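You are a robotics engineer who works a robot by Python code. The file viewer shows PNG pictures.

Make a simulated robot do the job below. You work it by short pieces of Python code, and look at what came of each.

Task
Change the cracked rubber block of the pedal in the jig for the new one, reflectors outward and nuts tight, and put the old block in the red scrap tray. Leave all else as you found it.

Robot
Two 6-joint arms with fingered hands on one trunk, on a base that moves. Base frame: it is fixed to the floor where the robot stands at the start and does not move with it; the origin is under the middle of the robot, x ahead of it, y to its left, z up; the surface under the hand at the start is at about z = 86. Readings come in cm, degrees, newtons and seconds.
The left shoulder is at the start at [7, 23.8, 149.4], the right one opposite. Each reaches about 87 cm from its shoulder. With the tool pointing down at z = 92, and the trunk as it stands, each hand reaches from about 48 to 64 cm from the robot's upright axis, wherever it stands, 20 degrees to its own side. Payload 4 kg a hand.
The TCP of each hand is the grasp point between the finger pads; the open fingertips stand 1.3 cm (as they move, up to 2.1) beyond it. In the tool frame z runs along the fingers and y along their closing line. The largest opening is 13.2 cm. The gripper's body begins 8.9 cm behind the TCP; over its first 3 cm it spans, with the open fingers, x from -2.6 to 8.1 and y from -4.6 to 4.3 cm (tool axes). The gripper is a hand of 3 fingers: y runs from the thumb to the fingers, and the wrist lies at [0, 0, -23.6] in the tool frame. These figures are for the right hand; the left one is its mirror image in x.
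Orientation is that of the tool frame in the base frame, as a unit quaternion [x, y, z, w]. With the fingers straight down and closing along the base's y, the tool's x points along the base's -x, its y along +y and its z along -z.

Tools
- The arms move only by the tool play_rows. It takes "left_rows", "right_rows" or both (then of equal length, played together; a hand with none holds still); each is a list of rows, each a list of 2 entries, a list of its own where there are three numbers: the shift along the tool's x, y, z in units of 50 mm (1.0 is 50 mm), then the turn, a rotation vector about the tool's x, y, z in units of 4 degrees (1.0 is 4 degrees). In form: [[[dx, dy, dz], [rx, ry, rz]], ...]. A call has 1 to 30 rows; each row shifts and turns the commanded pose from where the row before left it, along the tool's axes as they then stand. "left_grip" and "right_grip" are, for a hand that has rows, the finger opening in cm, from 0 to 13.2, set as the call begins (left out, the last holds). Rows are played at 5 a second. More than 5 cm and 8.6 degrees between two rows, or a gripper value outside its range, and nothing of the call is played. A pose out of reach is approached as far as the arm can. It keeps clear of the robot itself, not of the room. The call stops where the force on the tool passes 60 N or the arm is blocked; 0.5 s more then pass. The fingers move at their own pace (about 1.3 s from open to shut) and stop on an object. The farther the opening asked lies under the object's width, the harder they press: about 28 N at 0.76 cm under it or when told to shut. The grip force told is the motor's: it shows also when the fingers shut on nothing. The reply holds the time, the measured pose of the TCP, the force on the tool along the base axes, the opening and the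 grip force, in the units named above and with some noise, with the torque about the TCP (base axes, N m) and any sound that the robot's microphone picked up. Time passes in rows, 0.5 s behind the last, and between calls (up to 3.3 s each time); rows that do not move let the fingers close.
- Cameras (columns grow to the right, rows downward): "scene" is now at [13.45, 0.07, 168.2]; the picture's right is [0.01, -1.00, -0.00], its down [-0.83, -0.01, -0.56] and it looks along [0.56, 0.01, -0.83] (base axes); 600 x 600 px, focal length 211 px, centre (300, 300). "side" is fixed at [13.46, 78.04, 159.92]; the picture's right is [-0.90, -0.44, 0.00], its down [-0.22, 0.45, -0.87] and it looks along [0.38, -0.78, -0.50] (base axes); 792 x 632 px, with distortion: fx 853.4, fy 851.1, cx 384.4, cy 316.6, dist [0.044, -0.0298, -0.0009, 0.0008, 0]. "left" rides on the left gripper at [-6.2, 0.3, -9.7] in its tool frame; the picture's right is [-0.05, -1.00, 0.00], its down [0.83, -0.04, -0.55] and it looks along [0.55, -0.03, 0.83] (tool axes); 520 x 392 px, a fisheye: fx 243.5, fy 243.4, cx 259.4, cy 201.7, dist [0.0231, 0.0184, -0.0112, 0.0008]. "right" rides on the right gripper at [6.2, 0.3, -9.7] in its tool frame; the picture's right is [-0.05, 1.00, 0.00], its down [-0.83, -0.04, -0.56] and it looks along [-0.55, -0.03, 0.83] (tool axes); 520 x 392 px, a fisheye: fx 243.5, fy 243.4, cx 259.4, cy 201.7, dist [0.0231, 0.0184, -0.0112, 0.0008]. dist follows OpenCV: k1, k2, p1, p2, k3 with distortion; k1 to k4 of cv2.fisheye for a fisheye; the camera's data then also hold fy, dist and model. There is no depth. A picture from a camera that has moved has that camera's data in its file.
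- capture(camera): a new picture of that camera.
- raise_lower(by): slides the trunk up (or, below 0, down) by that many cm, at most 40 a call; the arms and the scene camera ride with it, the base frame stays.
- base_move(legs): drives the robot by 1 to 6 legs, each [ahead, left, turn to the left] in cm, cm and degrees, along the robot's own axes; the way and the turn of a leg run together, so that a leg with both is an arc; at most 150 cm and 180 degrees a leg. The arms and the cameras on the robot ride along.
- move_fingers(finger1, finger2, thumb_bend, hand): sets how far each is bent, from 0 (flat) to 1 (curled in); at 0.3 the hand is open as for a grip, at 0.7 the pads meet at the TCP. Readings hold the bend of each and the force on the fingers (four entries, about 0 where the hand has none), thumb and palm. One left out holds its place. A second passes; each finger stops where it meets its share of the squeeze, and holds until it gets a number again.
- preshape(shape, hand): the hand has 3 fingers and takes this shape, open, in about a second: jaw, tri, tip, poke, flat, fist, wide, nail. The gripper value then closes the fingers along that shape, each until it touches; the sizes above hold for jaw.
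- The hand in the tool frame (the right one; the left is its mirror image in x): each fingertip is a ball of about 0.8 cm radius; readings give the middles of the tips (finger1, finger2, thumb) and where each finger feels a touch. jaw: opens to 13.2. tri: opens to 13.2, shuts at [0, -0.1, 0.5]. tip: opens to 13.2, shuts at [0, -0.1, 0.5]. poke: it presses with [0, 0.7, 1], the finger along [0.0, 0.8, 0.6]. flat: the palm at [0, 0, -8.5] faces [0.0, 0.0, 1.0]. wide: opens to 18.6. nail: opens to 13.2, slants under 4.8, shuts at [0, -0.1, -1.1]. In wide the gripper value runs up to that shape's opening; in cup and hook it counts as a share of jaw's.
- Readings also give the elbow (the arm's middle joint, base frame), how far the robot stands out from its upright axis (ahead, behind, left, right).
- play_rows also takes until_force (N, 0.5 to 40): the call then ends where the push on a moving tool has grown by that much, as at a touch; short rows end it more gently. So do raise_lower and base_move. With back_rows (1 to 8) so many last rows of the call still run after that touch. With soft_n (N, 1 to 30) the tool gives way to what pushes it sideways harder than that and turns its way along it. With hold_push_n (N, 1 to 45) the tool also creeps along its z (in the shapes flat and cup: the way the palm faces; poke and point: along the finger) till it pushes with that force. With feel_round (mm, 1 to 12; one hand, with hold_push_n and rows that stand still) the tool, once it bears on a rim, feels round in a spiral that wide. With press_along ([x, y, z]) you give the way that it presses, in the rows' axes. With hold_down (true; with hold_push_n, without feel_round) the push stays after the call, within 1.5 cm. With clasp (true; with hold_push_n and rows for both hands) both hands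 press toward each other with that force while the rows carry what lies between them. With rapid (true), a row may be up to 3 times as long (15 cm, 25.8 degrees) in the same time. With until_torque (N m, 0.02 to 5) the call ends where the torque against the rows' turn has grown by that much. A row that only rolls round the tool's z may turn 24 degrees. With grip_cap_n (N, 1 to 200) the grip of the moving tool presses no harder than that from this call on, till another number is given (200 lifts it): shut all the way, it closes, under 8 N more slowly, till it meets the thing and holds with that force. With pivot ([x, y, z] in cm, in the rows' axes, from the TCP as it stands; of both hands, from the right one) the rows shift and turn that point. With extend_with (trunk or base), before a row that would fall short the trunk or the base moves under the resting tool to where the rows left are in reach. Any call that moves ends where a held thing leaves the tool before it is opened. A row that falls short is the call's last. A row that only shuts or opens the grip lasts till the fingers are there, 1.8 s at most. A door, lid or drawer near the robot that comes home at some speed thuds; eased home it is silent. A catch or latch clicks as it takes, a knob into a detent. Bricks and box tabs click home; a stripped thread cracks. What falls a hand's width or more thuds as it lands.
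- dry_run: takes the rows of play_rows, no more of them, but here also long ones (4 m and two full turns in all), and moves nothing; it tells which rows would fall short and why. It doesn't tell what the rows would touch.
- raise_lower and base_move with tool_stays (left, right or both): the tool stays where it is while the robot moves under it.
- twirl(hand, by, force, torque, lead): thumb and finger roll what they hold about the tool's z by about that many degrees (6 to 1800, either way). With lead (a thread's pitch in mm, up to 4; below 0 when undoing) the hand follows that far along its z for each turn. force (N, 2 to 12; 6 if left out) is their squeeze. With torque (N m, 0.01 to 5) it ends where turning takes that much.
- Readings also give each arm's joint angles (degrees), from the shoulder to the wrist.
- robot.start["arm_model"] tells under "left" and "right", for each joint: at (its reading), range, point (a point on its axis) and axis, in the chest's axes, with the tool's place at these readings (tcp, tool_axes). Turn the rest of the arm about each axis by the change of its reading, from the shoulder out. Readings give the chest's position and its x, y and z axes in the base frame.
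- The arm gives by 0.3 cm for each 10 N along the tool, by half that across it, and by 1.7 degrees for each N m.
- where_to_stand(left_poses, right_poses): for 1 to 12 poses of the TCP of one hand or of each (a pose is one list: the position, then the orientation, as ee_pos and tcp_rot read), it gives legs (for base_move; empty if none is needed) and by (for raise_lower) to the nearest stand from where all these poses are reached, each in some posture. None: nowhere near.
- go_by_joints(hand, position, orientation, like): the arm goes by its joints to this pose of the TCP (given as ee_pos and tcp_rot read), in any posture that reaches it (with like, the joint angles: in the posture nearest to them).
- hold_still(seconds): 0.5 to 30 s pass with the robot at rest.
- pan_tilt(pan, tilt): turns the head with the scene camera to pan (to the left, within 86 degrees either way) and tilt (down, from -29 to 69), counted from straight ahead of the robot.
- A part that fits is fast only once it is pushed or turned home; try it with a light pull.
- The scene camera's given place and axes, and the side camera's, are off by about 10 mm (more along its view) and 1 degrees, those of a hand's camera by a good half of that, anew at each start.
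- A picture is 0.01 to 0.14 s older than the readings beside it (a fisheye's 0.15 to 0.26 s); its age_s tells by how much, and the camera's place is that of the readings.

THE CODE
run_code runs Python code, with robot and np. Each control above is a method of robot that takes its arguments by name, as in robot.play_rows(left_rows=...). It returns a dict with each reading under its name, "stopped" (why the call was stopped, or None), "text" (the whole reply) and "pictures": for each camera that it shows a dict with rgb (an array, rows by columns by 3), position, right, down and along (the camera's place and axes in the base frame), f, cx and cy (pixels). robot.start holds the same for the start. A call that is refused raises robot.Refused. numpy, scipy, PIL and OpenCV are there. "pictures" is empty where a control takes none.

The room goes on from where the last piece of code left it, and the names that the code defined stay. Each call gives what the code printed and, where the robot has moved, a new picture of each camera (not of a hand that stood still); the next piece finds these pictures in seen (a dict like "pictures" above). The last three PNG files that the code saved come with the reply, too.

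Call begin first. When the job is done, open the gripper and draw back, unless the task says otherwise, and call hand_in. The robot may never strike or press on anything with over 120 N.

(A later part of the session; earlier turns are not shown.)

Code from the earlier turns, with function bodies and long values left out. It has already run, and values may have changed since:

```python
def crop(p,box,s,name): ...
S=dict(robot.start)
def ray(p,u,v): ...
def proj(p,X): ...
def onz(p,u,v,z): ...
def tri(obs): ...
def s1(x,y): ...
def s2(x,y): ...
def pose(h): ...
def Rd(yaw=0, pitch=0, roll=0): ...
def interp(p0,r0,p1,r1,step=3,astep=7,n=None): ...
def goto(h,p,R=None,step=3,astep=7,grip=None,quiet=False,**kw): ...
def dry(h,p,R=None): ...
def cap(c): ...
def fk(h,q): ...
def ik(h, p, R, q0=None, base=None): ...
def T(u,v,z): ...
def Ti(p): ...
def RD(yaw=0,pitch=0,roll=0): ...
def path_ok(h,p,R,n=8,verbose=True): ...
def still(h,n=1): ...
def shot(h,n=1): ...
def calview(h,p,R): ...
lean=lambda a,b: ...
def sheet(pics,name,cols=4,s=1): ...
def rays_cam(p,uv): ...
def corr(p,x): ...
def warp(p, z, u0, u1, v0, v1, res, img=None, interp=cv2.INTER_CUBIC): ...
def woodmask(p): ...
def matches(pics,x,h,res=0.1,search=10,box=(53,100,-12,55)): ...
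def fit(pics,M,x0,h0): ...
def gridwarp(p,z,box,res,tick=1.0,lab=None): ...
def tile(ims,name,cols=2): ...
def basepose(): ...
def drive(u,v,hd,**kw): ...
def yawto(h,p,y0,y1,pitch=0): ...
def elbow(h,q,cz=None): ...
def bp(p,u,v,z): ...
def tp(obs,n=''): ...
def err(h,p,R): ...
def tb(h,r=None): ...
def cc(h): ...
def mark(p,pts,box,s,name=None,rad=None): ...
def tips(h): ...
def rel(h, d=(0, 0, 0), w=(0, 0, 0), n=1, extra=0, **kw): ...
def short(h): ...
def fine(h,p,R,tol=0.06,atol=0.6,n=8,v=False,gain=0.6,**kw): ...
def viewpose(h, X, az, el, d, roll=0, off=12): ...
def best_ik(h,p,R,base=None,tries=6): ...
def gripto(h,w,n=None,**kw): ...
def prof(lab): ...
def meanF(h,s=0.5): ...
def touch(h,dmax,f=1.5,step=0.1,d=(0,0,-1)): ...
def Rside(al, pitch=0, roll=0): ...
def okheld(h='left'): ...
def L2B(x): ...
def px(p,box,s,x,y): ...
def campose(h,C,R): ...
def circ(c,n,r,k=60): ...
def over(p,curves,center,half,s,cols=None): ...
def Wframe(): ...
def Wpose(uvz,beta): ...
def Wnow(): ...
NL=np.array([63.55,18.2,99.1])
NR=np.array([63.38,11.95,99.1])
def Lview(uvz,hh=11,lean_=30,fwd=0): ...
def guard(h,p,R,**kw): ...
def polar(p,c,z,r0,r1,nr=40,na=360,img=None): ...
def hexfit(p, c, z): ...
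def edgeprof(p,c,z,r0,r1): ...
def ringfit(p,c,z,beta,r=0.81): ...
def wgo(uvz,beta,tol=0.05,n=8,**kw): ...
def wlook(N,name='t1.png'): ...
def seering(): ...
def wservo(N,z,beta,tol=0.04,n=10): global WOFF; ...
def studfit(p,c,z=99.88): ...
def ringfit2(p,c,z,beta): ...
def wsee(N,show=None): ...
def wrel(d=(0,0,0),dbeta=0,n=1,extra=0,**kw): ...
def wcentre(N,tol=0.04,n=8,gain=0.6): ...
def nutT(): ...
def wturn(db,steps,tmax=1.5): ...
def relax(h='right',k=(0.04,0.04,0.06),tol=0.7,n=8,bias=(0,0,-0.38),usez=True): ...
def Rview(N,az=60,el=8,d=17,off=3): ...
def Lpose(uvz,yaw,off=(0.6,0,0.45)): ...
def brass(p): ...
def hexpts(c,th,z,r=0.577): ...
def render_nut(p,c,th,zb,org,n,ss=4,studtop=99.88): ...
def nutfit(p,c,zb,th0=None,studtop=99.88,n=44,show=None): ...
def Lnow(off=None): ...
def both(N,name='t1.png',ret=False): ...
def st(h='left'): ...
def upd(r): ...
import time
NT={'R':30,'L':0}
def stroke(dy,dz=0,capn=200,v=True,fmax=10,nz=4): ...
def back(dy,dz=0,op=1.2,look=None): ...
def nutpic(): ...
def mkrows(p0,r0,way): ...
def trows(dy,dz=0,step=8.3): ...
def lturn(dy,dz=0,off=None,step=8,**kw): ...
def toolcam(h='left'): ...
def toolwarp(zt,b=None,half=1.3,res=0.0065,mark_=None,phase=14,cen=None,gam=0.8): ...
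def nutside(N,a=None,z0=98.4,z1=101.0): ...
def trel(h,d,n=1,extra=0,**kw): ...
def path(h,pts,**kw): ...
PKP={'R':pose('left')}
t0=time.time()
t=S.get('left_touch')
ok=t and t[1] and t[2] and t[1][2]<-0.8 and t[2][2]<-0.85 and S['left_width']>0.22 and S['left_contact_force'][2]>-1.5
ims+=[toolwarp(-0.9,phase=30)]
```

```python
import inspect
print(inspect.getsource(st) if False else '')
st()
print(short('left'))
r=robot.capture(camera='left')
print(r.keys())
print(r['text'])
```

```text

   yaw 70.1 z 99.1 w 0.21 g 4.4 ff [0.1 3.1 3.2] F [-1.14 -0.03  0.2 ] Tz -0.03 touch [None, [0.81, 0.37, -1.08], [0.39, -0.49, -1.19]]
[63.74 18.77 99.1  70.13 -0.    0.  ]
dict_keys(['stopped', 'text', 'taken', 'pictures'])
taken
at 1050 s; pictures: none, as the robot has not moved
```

```python
here=short('left');Rn2=pose('left')[1]
path('left',[(T(here[0],here[1],100.3),Rn2,0.45)])
st()
w=S['left_gripper_width'] if 'left_gripper_width' in S else None
print([k for k in S.keys()])
path('left',[(T(63,23,100.5),Rn2,2.3),(T(60,37,92),Rn2,3.3),(T(60,37,86.5),Rn2,2.7)])
st()
touch('left',1.0,1.3,0.1)
st()
```

```text
yaw 70.1 z 100.32 w 0.21 g 4.2 ff [0.  3.2 3.3] F [-0.32 -0.31  0.2 ] Tz 0.01 touch [None, [0.78, 0.43, -1.07], [0.42, -0.49, -1.24]]
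['stopped', 'text', 'time_s', 'left_ee_pos', 'left_tcp_rot', 'left_contact_force', 'left_wrist_torque', 'left_width', 'left_grip_force', 'left_shape', 'left_bend', 'left_finger forces', 'left_fingertips', 'left_joint angles', 'left_elbow', 'right_ee_pos', 'right_tcp_rot', 'right_contact_force', 'right_wrist_torque', 'right_width', 'right_grip_force', 'right_shape', 'right_bend', 'right_finger forces', 'right_fingertips', 'right_joint angles', 'right_elbow', 'trunk travel left (down, up)', 'robot x, y, heading', 'stands out', 'chest position', 'chest axes', 'head pan, tilt', 'pictures', 'arm_model', "left joints allow a turn about the tool's z of", 'left hand out of reach, approached as far as the arm can', 'left_mean force', 'right_mean force', "right joints allow a turn about the tool's z of", 'stopped in row 3 (left hand)', 'right hand out of reach, approached as far as the arm can', 'stopped in row 19 (left hand)', 'stopped in row 24 (left hand)', 'stopped in row 3 (right hand)', 'fingers rolled', 'strokes', 'stopped in row 14 (left hand)', 'stopped in row 5 (left hand)', 'stopped in row 6 (left hand)', 'stopped in row 16 (left hand)', 'stopped in row 9 (left hand)', 'left_touch', 'right_touch']
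   yaw 70.1 z 86.57 w 0.2 g 4.6 ff [0.  3.2 3.1] F [-0.05 -0.54 -0.4 ] Tz -0.04 touch [None, [0.77, 0.4, -1.07], [0.38, -0.49, -1.28]]
touch [60.14 36.98 85.74] F [ 0.17 -0.46  0.67] stopped in row 10 (left hand): the force on the tool changed by as much as was asked; the commanded pose now lies on the row's line, as far along as the tool got
   yaw 70.1 z 85.74 w 0.21 g 4.3 ff [0.  3.7 4. ] F [ 0.52 -0.68  0.8 ] Tz 0.0 touch [None, [0.88, 0.4, -1.11], [0.35, -0.51, -1.12]]
at 1057 s; pictures: scene, left, side
```

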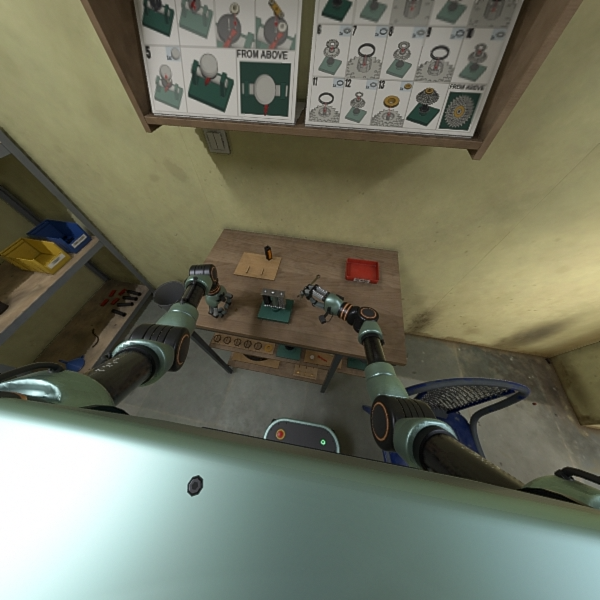

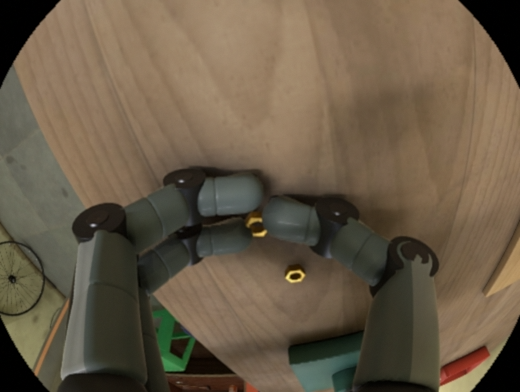

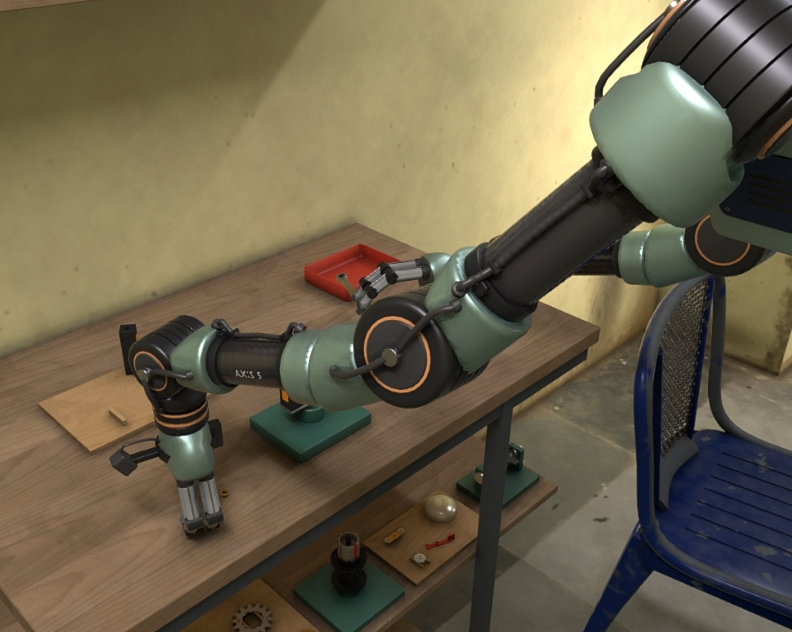

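```python
rel('left',[0,0,0.12],n=1)
gripto('left',0.7,4); gripto('left',1.6,4)
st()
PKP['L']=(short('left').copy(),pose('left')) 
print(PKP)
rel('left',[0,0,3],n=4)
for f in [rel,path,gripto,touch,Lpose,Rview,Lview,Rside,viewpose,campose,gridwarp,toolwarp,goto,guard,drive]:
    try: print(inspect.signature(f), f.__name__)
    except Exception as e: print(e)
```

```text
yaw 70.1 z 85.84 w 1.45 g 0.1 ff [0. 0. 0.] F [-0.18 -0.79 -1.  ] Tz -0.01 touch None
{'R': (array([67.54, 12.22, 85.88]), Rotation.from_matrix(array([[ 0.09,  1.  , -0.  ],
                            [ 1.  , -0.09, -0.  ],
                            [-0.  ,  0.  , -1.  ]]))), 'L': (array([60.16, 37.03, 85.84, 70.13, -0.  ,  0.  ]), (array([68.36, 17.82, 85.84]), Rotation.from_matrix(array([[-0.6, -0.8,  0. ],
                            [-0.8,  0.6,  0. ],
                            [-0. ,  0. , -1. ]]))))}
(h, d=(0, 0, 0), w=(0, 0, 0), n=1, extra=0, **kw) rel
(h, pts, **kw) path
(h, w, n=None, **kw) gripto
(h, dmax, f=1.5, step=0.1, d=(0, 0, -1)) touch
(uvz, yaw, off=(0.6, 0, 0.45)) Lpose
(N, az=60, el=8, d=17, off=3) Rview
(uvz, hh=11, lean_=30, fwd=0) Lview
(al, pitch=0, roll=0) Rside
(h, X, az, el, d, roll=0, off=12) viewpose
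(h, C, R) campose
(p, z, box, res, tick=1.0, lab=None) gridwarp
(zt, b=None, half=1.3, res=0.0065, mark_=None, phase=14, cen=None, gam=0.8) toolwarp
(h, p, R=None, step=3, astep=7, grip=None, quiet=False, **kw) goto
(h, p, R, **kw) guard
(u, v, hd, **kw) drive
at 1061 s; pictures: scene, left, side
```

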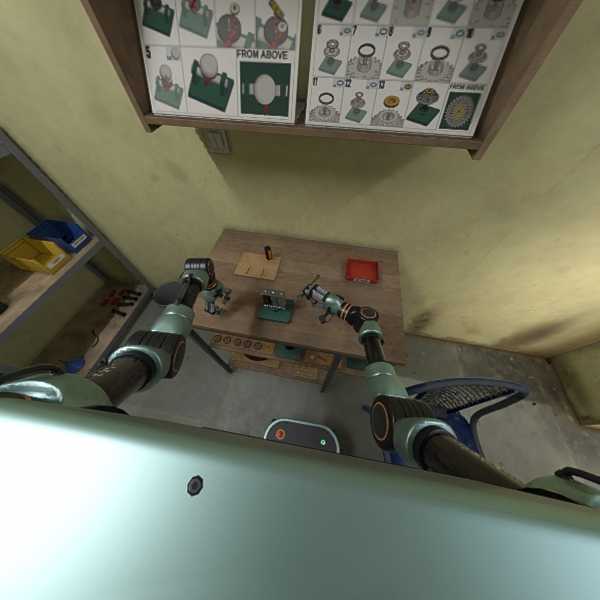

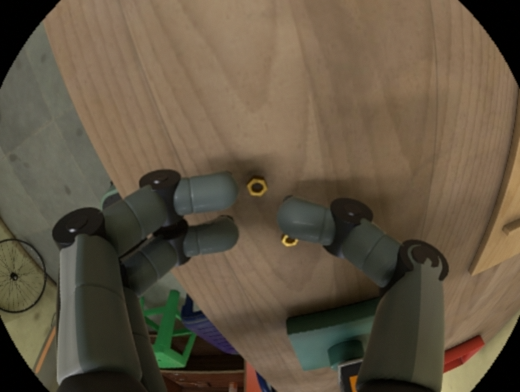

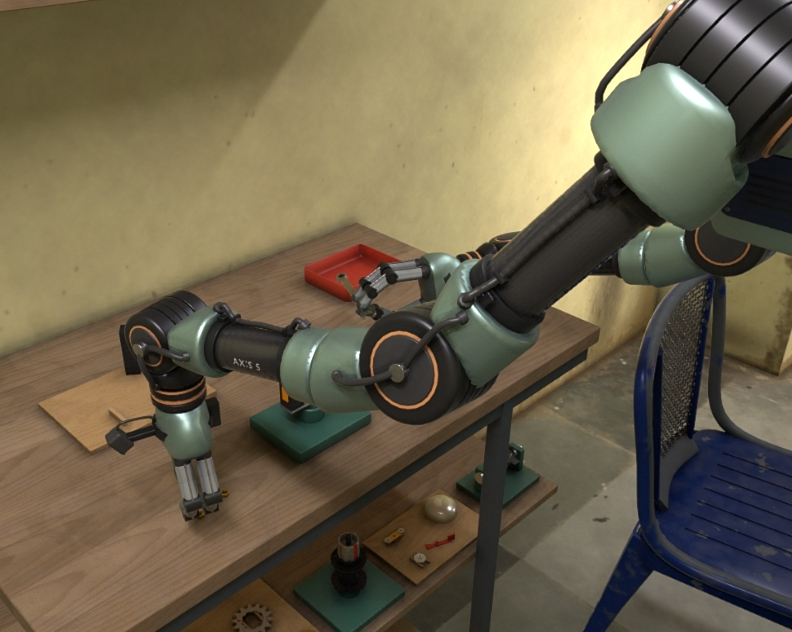

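```python
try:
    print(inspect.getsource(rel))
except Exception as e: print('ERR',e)
import types
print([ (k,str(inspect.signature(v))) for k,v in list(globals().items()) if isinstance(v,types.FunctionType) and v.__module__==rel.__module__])
print(RD(0).as_matrix() if hasattr(RD(0),'as_matrix') else RD(0))
print(RD(90).as_matrix())
print(short('left'),short('right'),basepose())
```

```text
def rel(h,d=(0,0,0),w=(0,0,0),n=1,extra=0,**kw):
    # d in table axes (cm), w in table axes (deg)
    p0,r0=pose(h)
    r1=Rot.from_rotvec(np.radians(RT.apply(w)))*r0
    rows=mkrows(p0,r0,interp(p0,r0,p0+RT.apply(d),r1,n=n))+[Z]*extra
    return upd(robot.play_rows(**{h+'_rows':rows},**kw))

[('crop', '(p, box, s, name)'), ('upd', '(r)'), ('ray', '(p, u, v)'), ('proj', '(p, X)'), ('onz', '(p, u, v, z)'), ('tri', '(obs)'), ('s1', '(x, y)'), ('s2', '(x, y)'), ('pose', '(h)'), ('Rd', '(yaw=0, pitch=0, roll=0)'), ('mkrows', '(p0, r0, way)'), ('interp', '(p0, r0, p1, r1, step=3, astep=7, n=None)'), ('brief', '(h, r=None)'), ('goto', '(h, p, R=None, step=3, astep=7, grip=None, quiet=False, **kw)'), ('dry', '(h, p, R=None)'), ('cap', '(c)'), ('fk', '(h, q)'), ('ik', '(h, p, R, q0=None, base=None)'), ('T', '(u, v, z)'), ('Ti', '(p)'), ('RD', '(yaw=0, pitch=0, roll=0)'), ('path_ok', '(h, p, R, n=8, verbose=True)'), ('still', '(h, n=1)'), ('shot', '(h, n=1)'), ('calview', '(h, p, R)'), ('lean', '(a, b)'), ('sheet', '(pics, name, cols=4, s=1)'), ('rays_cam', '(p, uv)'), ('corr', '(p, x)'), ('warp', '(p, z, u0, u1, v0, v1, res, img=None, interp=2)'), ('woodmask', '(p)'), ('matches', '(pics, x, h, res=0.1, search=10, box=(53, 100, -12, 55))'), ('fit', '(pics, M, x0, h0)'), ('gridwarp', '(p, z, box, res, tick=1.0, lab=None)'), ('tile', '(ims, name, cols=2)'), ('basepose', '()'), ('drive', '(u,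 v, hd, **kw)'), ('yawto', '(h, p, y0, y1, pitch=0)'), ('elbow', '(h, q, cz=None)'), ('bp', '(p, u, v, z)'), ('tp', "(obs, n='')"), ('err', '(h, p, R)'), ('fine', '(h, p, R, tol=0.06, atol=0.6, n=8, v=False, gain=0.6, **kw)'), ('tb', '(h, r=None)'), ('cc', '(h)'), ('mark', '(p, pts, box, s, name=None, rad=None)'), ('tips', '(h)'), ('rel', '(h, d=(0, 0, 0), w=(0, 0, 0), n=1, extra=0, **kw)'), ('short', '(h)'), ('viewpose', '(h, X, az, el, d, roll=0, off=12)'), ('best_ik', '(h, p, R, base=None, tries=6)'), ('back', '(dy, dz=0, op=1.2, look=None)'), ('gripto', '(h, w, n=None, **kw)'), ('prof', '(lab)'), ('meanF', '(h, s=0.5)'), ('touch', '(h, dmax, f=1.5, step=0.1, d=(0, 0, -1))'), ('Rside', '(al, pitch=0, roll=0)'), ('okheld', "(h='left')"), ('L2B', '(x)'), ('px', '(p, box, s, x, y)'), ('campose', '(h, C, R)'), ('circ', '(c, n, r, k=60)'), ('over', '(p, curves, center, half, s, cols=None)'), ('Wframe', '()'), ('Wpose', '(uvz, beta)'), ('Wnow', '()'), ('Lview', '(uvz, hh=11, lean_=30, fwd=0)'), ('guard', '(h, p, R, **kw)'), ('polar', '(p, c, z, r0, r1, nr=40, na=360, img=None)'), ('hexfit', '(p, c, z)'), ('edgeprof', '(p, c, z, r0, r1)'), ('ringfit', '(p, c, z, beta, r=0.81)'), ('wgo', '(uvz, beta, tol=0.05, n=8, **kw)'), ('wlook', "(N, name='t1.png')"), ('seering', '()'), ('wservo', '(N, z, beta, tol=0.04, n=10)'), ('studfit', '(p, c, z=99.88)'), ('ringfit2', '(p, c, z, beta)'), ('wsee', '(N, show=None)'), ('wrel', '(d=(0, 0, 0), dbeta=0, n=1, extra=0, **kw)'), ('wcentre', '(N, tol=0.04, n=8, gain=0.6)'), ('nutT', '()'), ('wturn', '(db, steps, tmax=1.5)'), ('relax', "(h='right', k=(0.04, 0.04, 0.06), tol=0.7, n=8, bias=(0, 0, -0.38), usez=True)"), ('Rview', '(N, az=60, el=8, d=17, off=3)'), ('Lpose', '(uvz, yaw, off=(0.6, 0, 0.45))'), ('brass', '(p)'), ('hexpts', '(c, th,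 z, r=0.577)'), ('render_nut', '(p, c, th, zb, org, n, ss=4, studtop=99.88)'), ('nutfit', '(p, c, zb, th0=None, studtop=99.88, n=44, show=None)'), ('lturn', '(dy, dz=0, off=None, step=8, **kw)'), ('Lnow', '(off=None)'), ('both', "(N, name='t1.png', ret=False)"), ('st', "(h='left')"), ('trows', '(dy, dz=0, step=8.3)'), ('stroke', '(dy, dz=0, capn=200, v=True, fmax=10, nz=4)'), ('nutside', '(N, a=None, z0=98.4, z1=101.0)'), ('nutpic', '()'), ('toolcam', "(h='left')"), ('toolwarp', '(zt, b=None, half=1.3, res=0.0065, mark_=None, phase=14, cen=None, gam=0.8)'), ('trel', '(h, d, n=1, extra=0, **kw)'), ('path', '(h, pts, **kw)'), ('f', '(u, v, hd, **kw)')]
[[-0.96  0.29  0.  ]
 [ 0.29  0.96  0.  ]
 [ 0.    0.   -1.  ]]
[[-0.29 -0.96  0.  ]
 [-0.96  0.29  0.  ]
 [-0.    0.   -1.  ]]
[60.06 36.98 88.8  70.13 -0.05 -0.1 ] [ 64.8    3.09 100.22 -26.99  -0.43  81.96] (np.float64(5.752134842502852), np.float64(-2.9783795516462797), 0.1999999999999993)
at 1061 s; pictures: none, as the robot has not moved
```

```python
r=path('left',[(T(61,35,100),RD(70),3),(T(62,28,106),RD(0),3),(T(63,22,106),RD(-60),3),(T(63.48,15.05,106),RD(-91.7),3)])
print(short('left'),S['left_joint angles'])
upd(robot.hold_still(seconds=.5))
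a=cc('right');b=cc('left')
i1=mark(b,[T(*NL[:2],99.88),T(*NR[:2],99.88)],(160,90,360,290),4)
i2=np.ascontiguousarray(np.rot90(over(a,[],T(63.5,14,95),130,3)))
tile([i1,i2],'t1.png',2)
```

```text
[ 63.53  14.96 105.93 -91.96   0.07   0.09] [33.7, -8.2, 0.0, 78.3, -7.3, -111.9, -0.1]
at 1068 s; pictures: scene, left, side, t1.png
```

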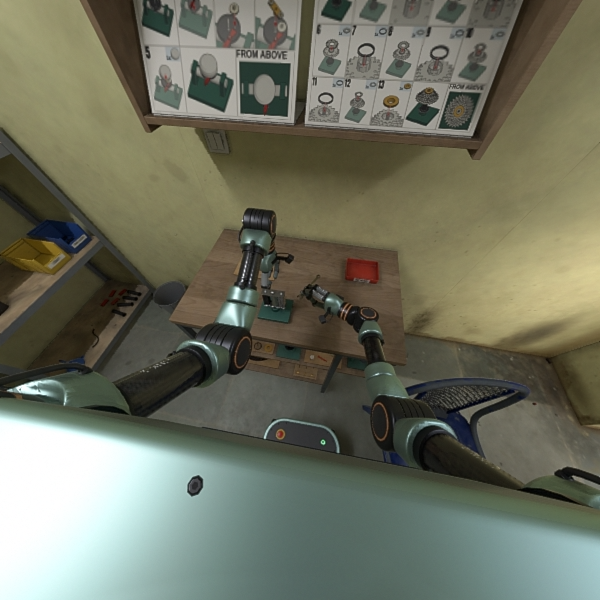

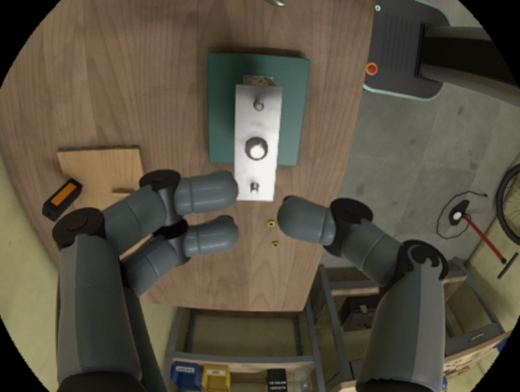

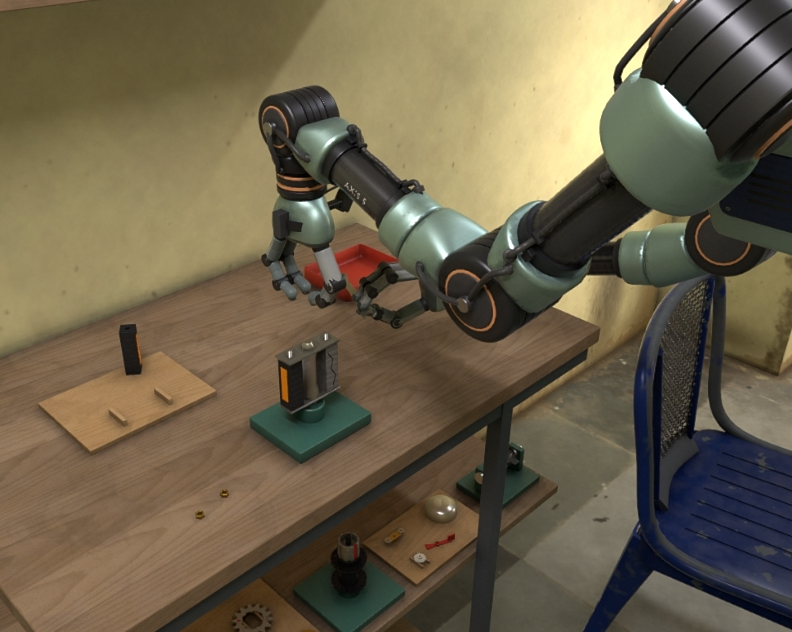

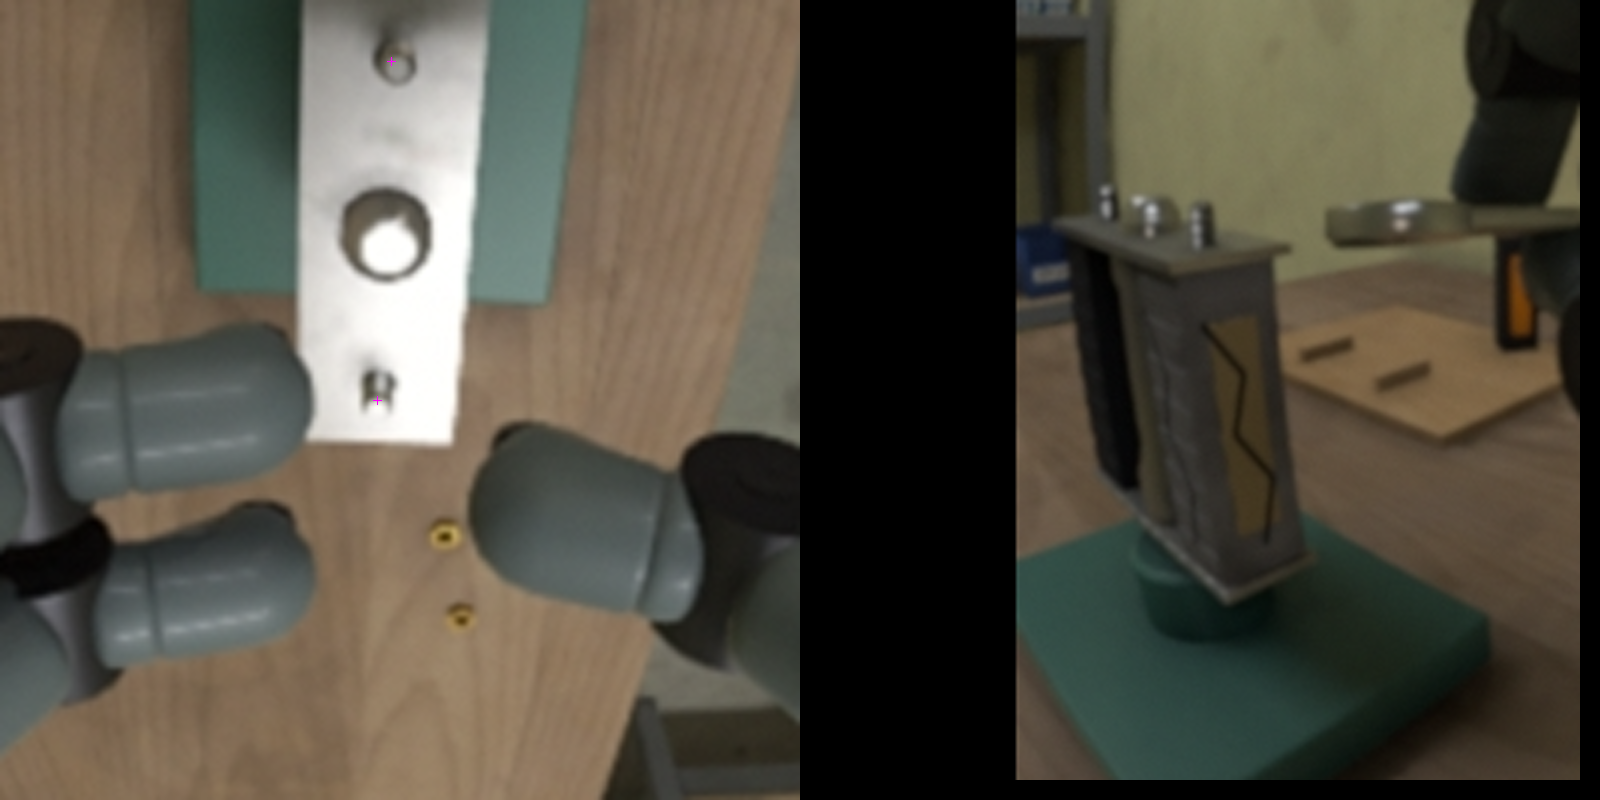

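```python
PLATE0=cc('left')
w1=gridwarp(PLATE0,98.88,(60.5,66.5,9,21),0.015)
upd(robot.preshape(shape='jaw',hand='left'))
gripto('left',5.0,6,grip_cap_n=200)
print(S['left_fingertips'],S['left_width'])
guard('left',T(63.48,15.05,101.5),RD(-91.7))
print(fine('left',T(63.48,15.05,101.0),RD(-91.7)))
upd(robot.hold_still(seconds=.5))
w2=gridwarp(cc('left'),98.88,(60.5,66.5,9,21),0.015)
tile([w1,w2],'t1.png',2)
```

```text
[[-1.16, 3.29, 0.51], [1.28, 3.3, 0.48], [0.01, -3.43, 0.43]] 5.06
left t 1074.4 uvz [ 63.37  15.   101.45] ypr [-91.64  -0.03   0.16] F [-0.15 -0.88 -0.6 ] T [-0.    0.01  0.  ] w 5.06 g 0.1 ff [0.0, 0.0, 0.1, 0.1, 0.0, 0.0]
  >> right_touch: [[1.18, 0.06, 0.41], [-1.04, 0.1, 0.44], [0.0, -0.17, 0.4]]
[0.21 0.17]
at 1079 s; pictures: scene, left, side, t1.png
```

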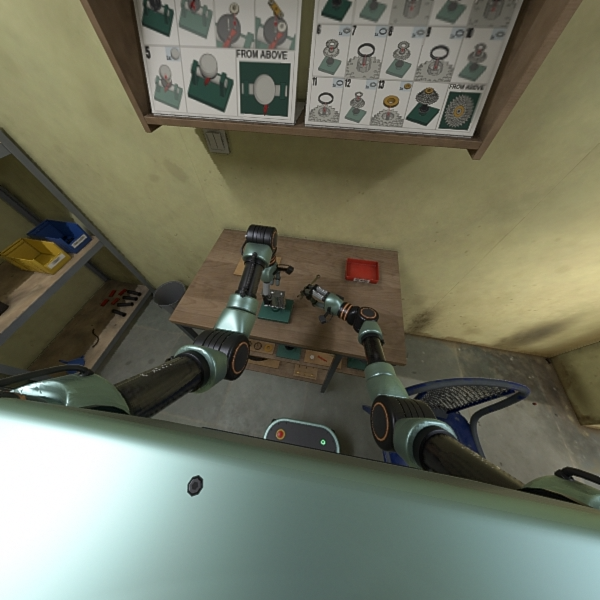

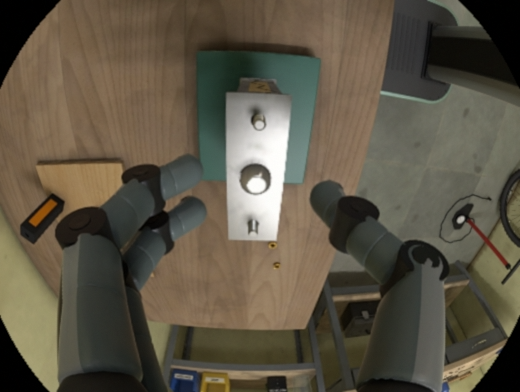

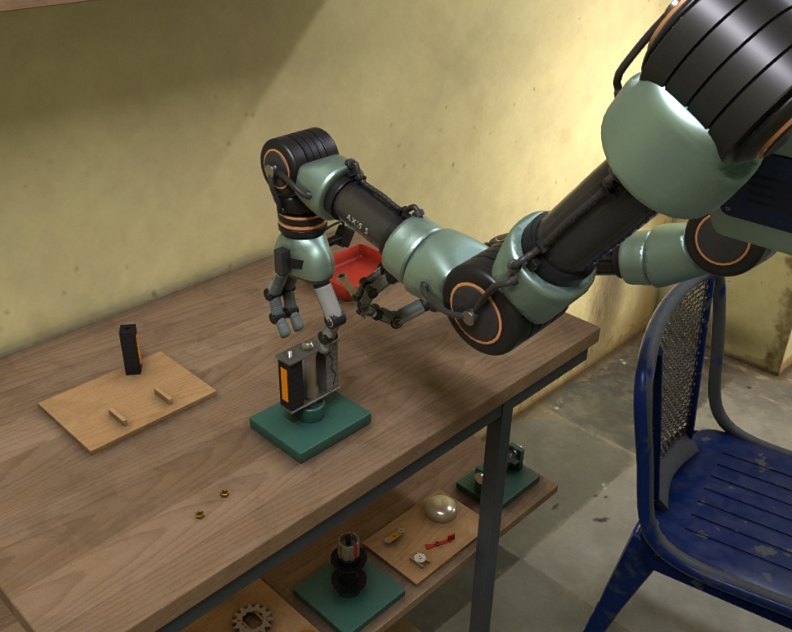

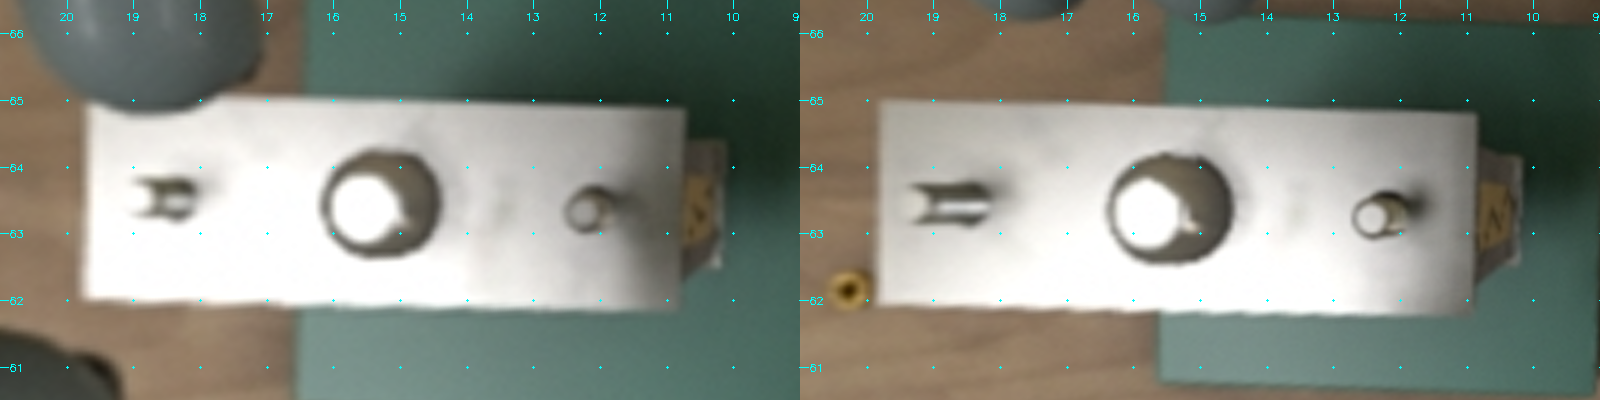

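```python
guard('left',T(63.45,15.15,98.85),RD(-91.6),step=0.7,quiet=True)
print(short('left'))
gripto('left',3.6,4)
gripto('left',0,7,grip_cap_n=15)
st();print(S['left_fingertips'],short('left'),meanF('left'))
a=cc('right');b=cc('left')
i1=mark(b,[],(160,110,360,310),4)
i2=np.ascontiguousarray(np.rot90(over(a,[],T(63.5,14,98.5),65,6)))
tile([i1,i2],'t1.png',2)
```

```text
[ 63.52  15.07  98.8  -91.71  -0.24  -0.53]
   yaw -91.6 z 98.8 w 1.48 g 14.8 ff [ 6.2  6.  10.7] F [ 1.29 -0.44 -1.2 ] Tz 0.02 touch [[-0.85, 0.84, 0.41], [0.86, 0.81, 0.41], [0.0, -1.29, -0.23]]
[[-1.17, 1.27, 0.48], [1.2, 1.25, 0.53], [-0.06, -1.56, 0.3]] [ 63.54  15.07  98.8  -91.65  -0.17  -0.44] [ 1.34  0.09 -2.39]
at 1085 s; pictures: scene, left, side, t1.png
```

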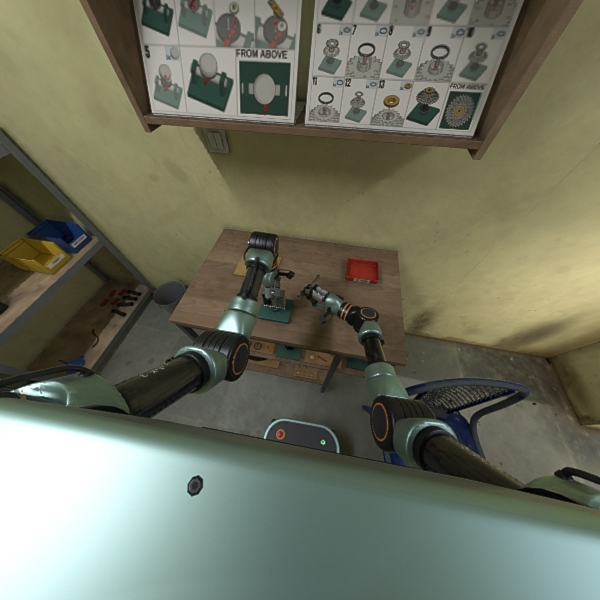

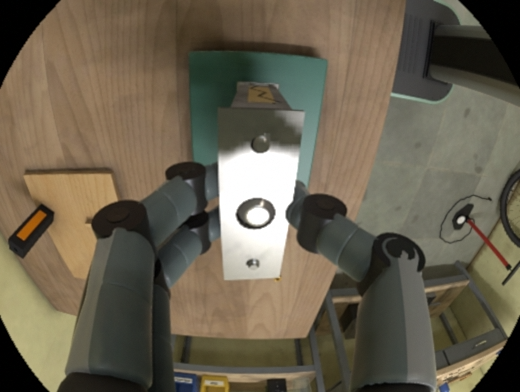

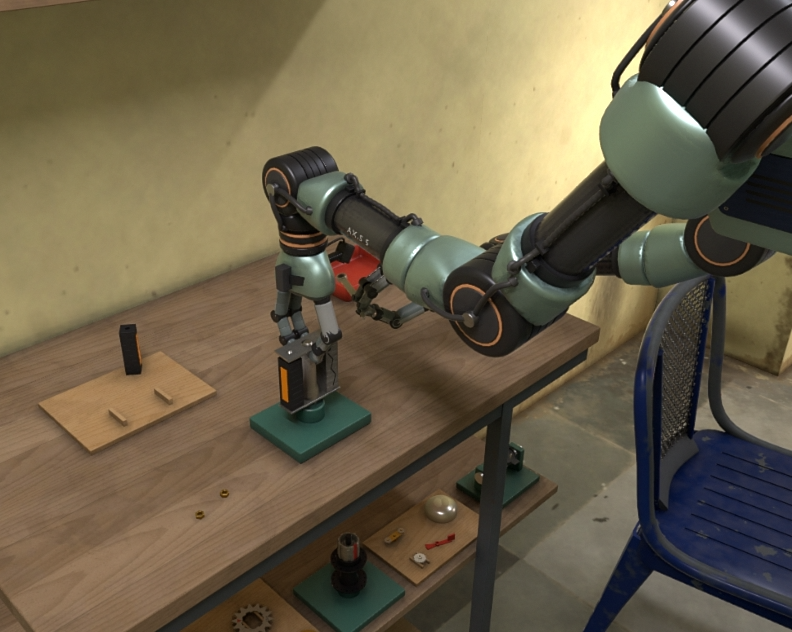

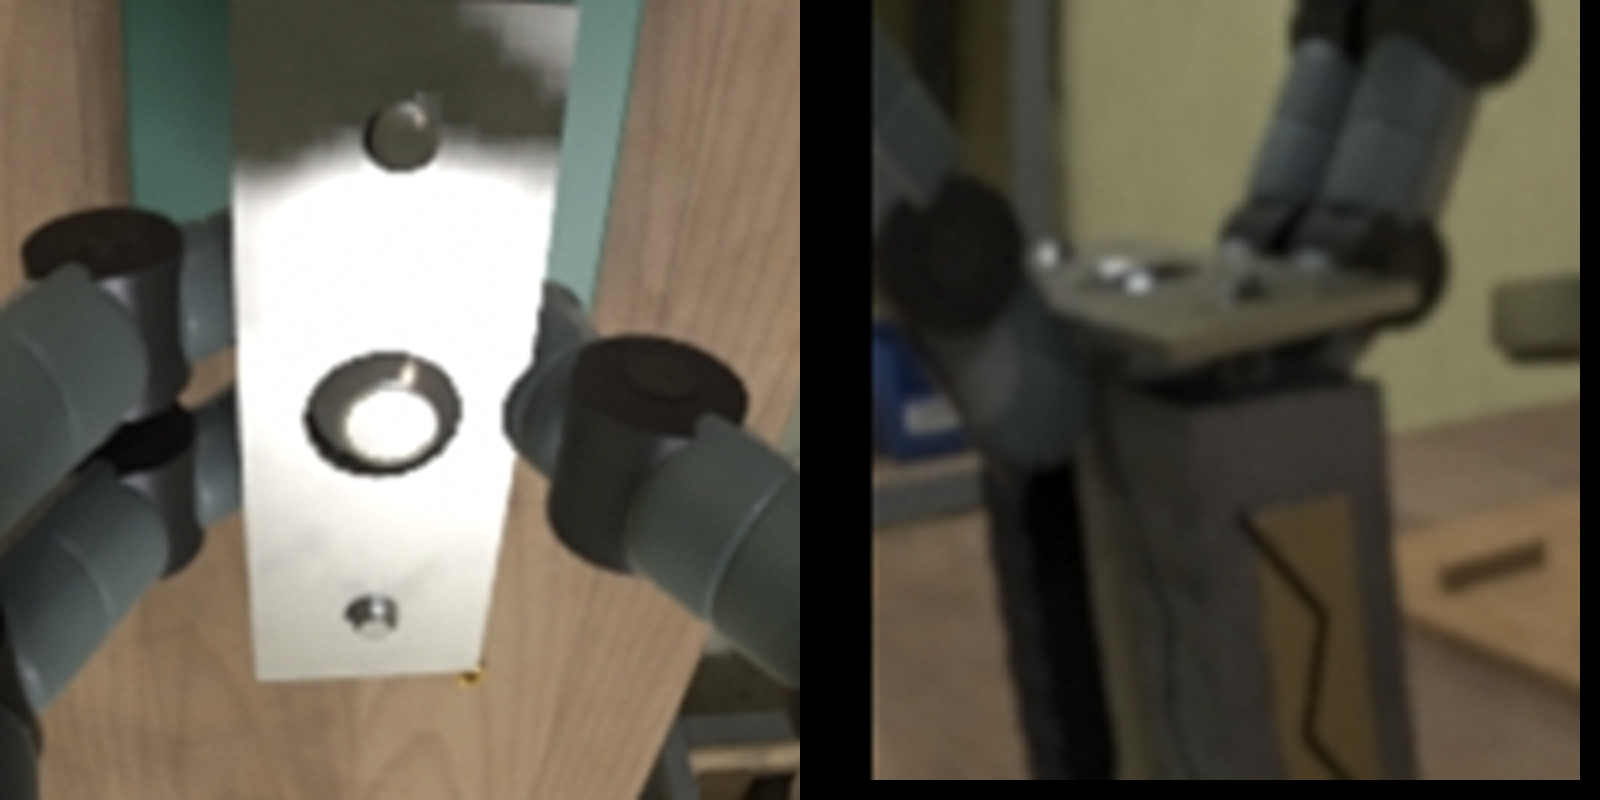

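```python
gripto('left',2.3,6,grip_cap_n=6)
st();print(S['left_fingertips'],short('left'),meanF('left'))
def look2(name='t1.png',X=None,ret=False):
    a=cc('right');b=cc('left')
    i1=mark(b,[],(160,100,360,300),4)
    i2=np.ascontiguousarray(np.rot90(over(a,[],T(63.5,14,99) if X is None else X,65,6)))
    if ret:return [i1,i2]
    tile([i1,i2],name,2)
look2()
```

```text
yaw -91.6 z 98.84 w 2.07 g 0.0 ff [0.1 0.2 0.3] F [-0.49  0.58 -0.5 ] Tz 0.02 touch [None, None, [-0.02, -1.4, -0.22]]
[[-1.21, 1.61, 0.4], [1.21, 1.56, 0.52], [-0.06, -2.05, 0.33]] [ 63.5   15.12  98.84 -91.65  -0.24  -0.53] [-0.16 -0.17 -0.66]
at 1089 s; pictures: scene, left, side, t1.png
```

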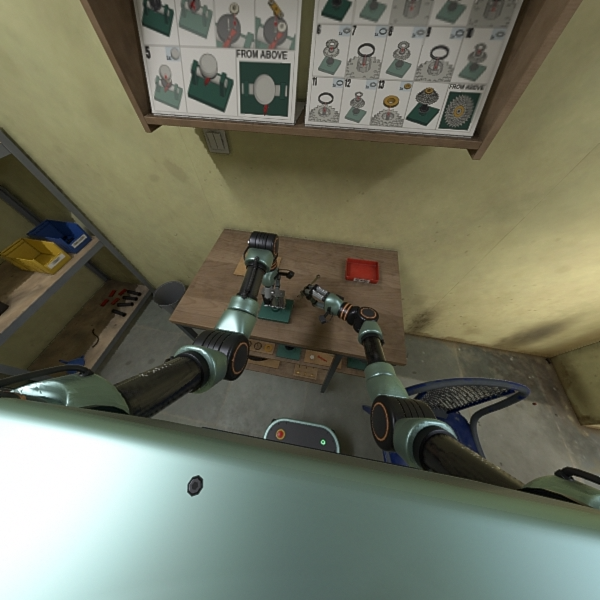

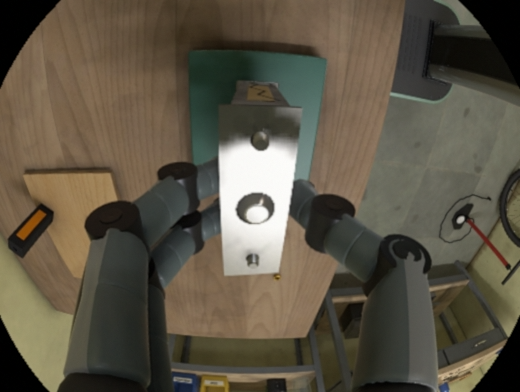

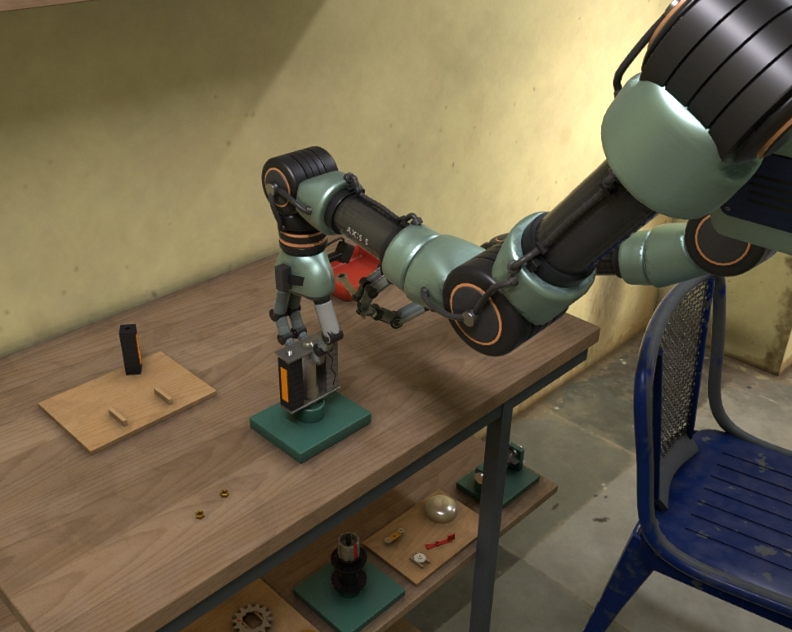

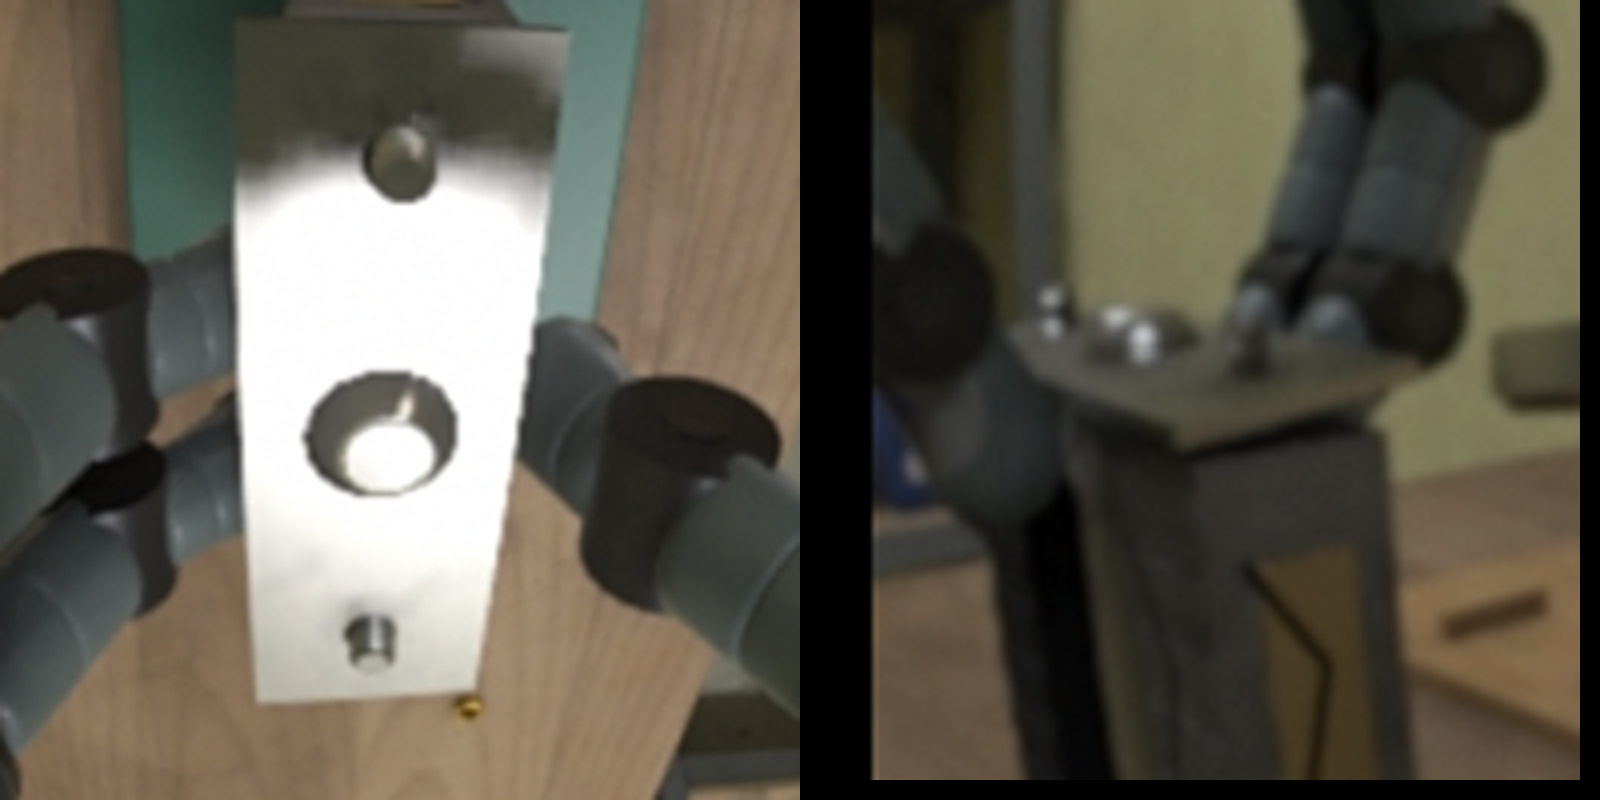

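```python
print(S['stands out'])
for du in [14,16,17.5]:
    print(du,path_ok('left',T(82.7-du,29.8,88.2),RD(-91.6)))
r=rel('left',[0,0,2.6],n=10,until_force=3)
print(r['stopped']);st();print(short('left'),meanF('left'))
look2(X=T(63.5,14,100))
```

```text
[63.4, 25.1, 29.9, 30.1]
ik [ 53.23   7.75   0.    10.74   5.08 -61.52 -10.09] 1.39
14 1.3903523417861636
ik [ 52.77   7.99   0.    10.74   5.35 -63.48 -10.4 ] 0.19
16 0.19273403327620514
ik [ 42.02   8.43   0.    30.88   6.5  -73.31  -9.2 ] 0.0
17.5 5.2364576416502963e-11
None
   yaw -91.6 z 101.3 w 2.06 g 0.0 ff [0.1 0.1 0.3] F [-0.01  0.73 -0.3 ] Tz -0.01 touch None
[ 63.35  15.25 101.3  -91.65  -0.27  -0.37] [-0.18 -0.07 -0.12]
at 1092 s; pictures: scene, left, side, t1.png
```

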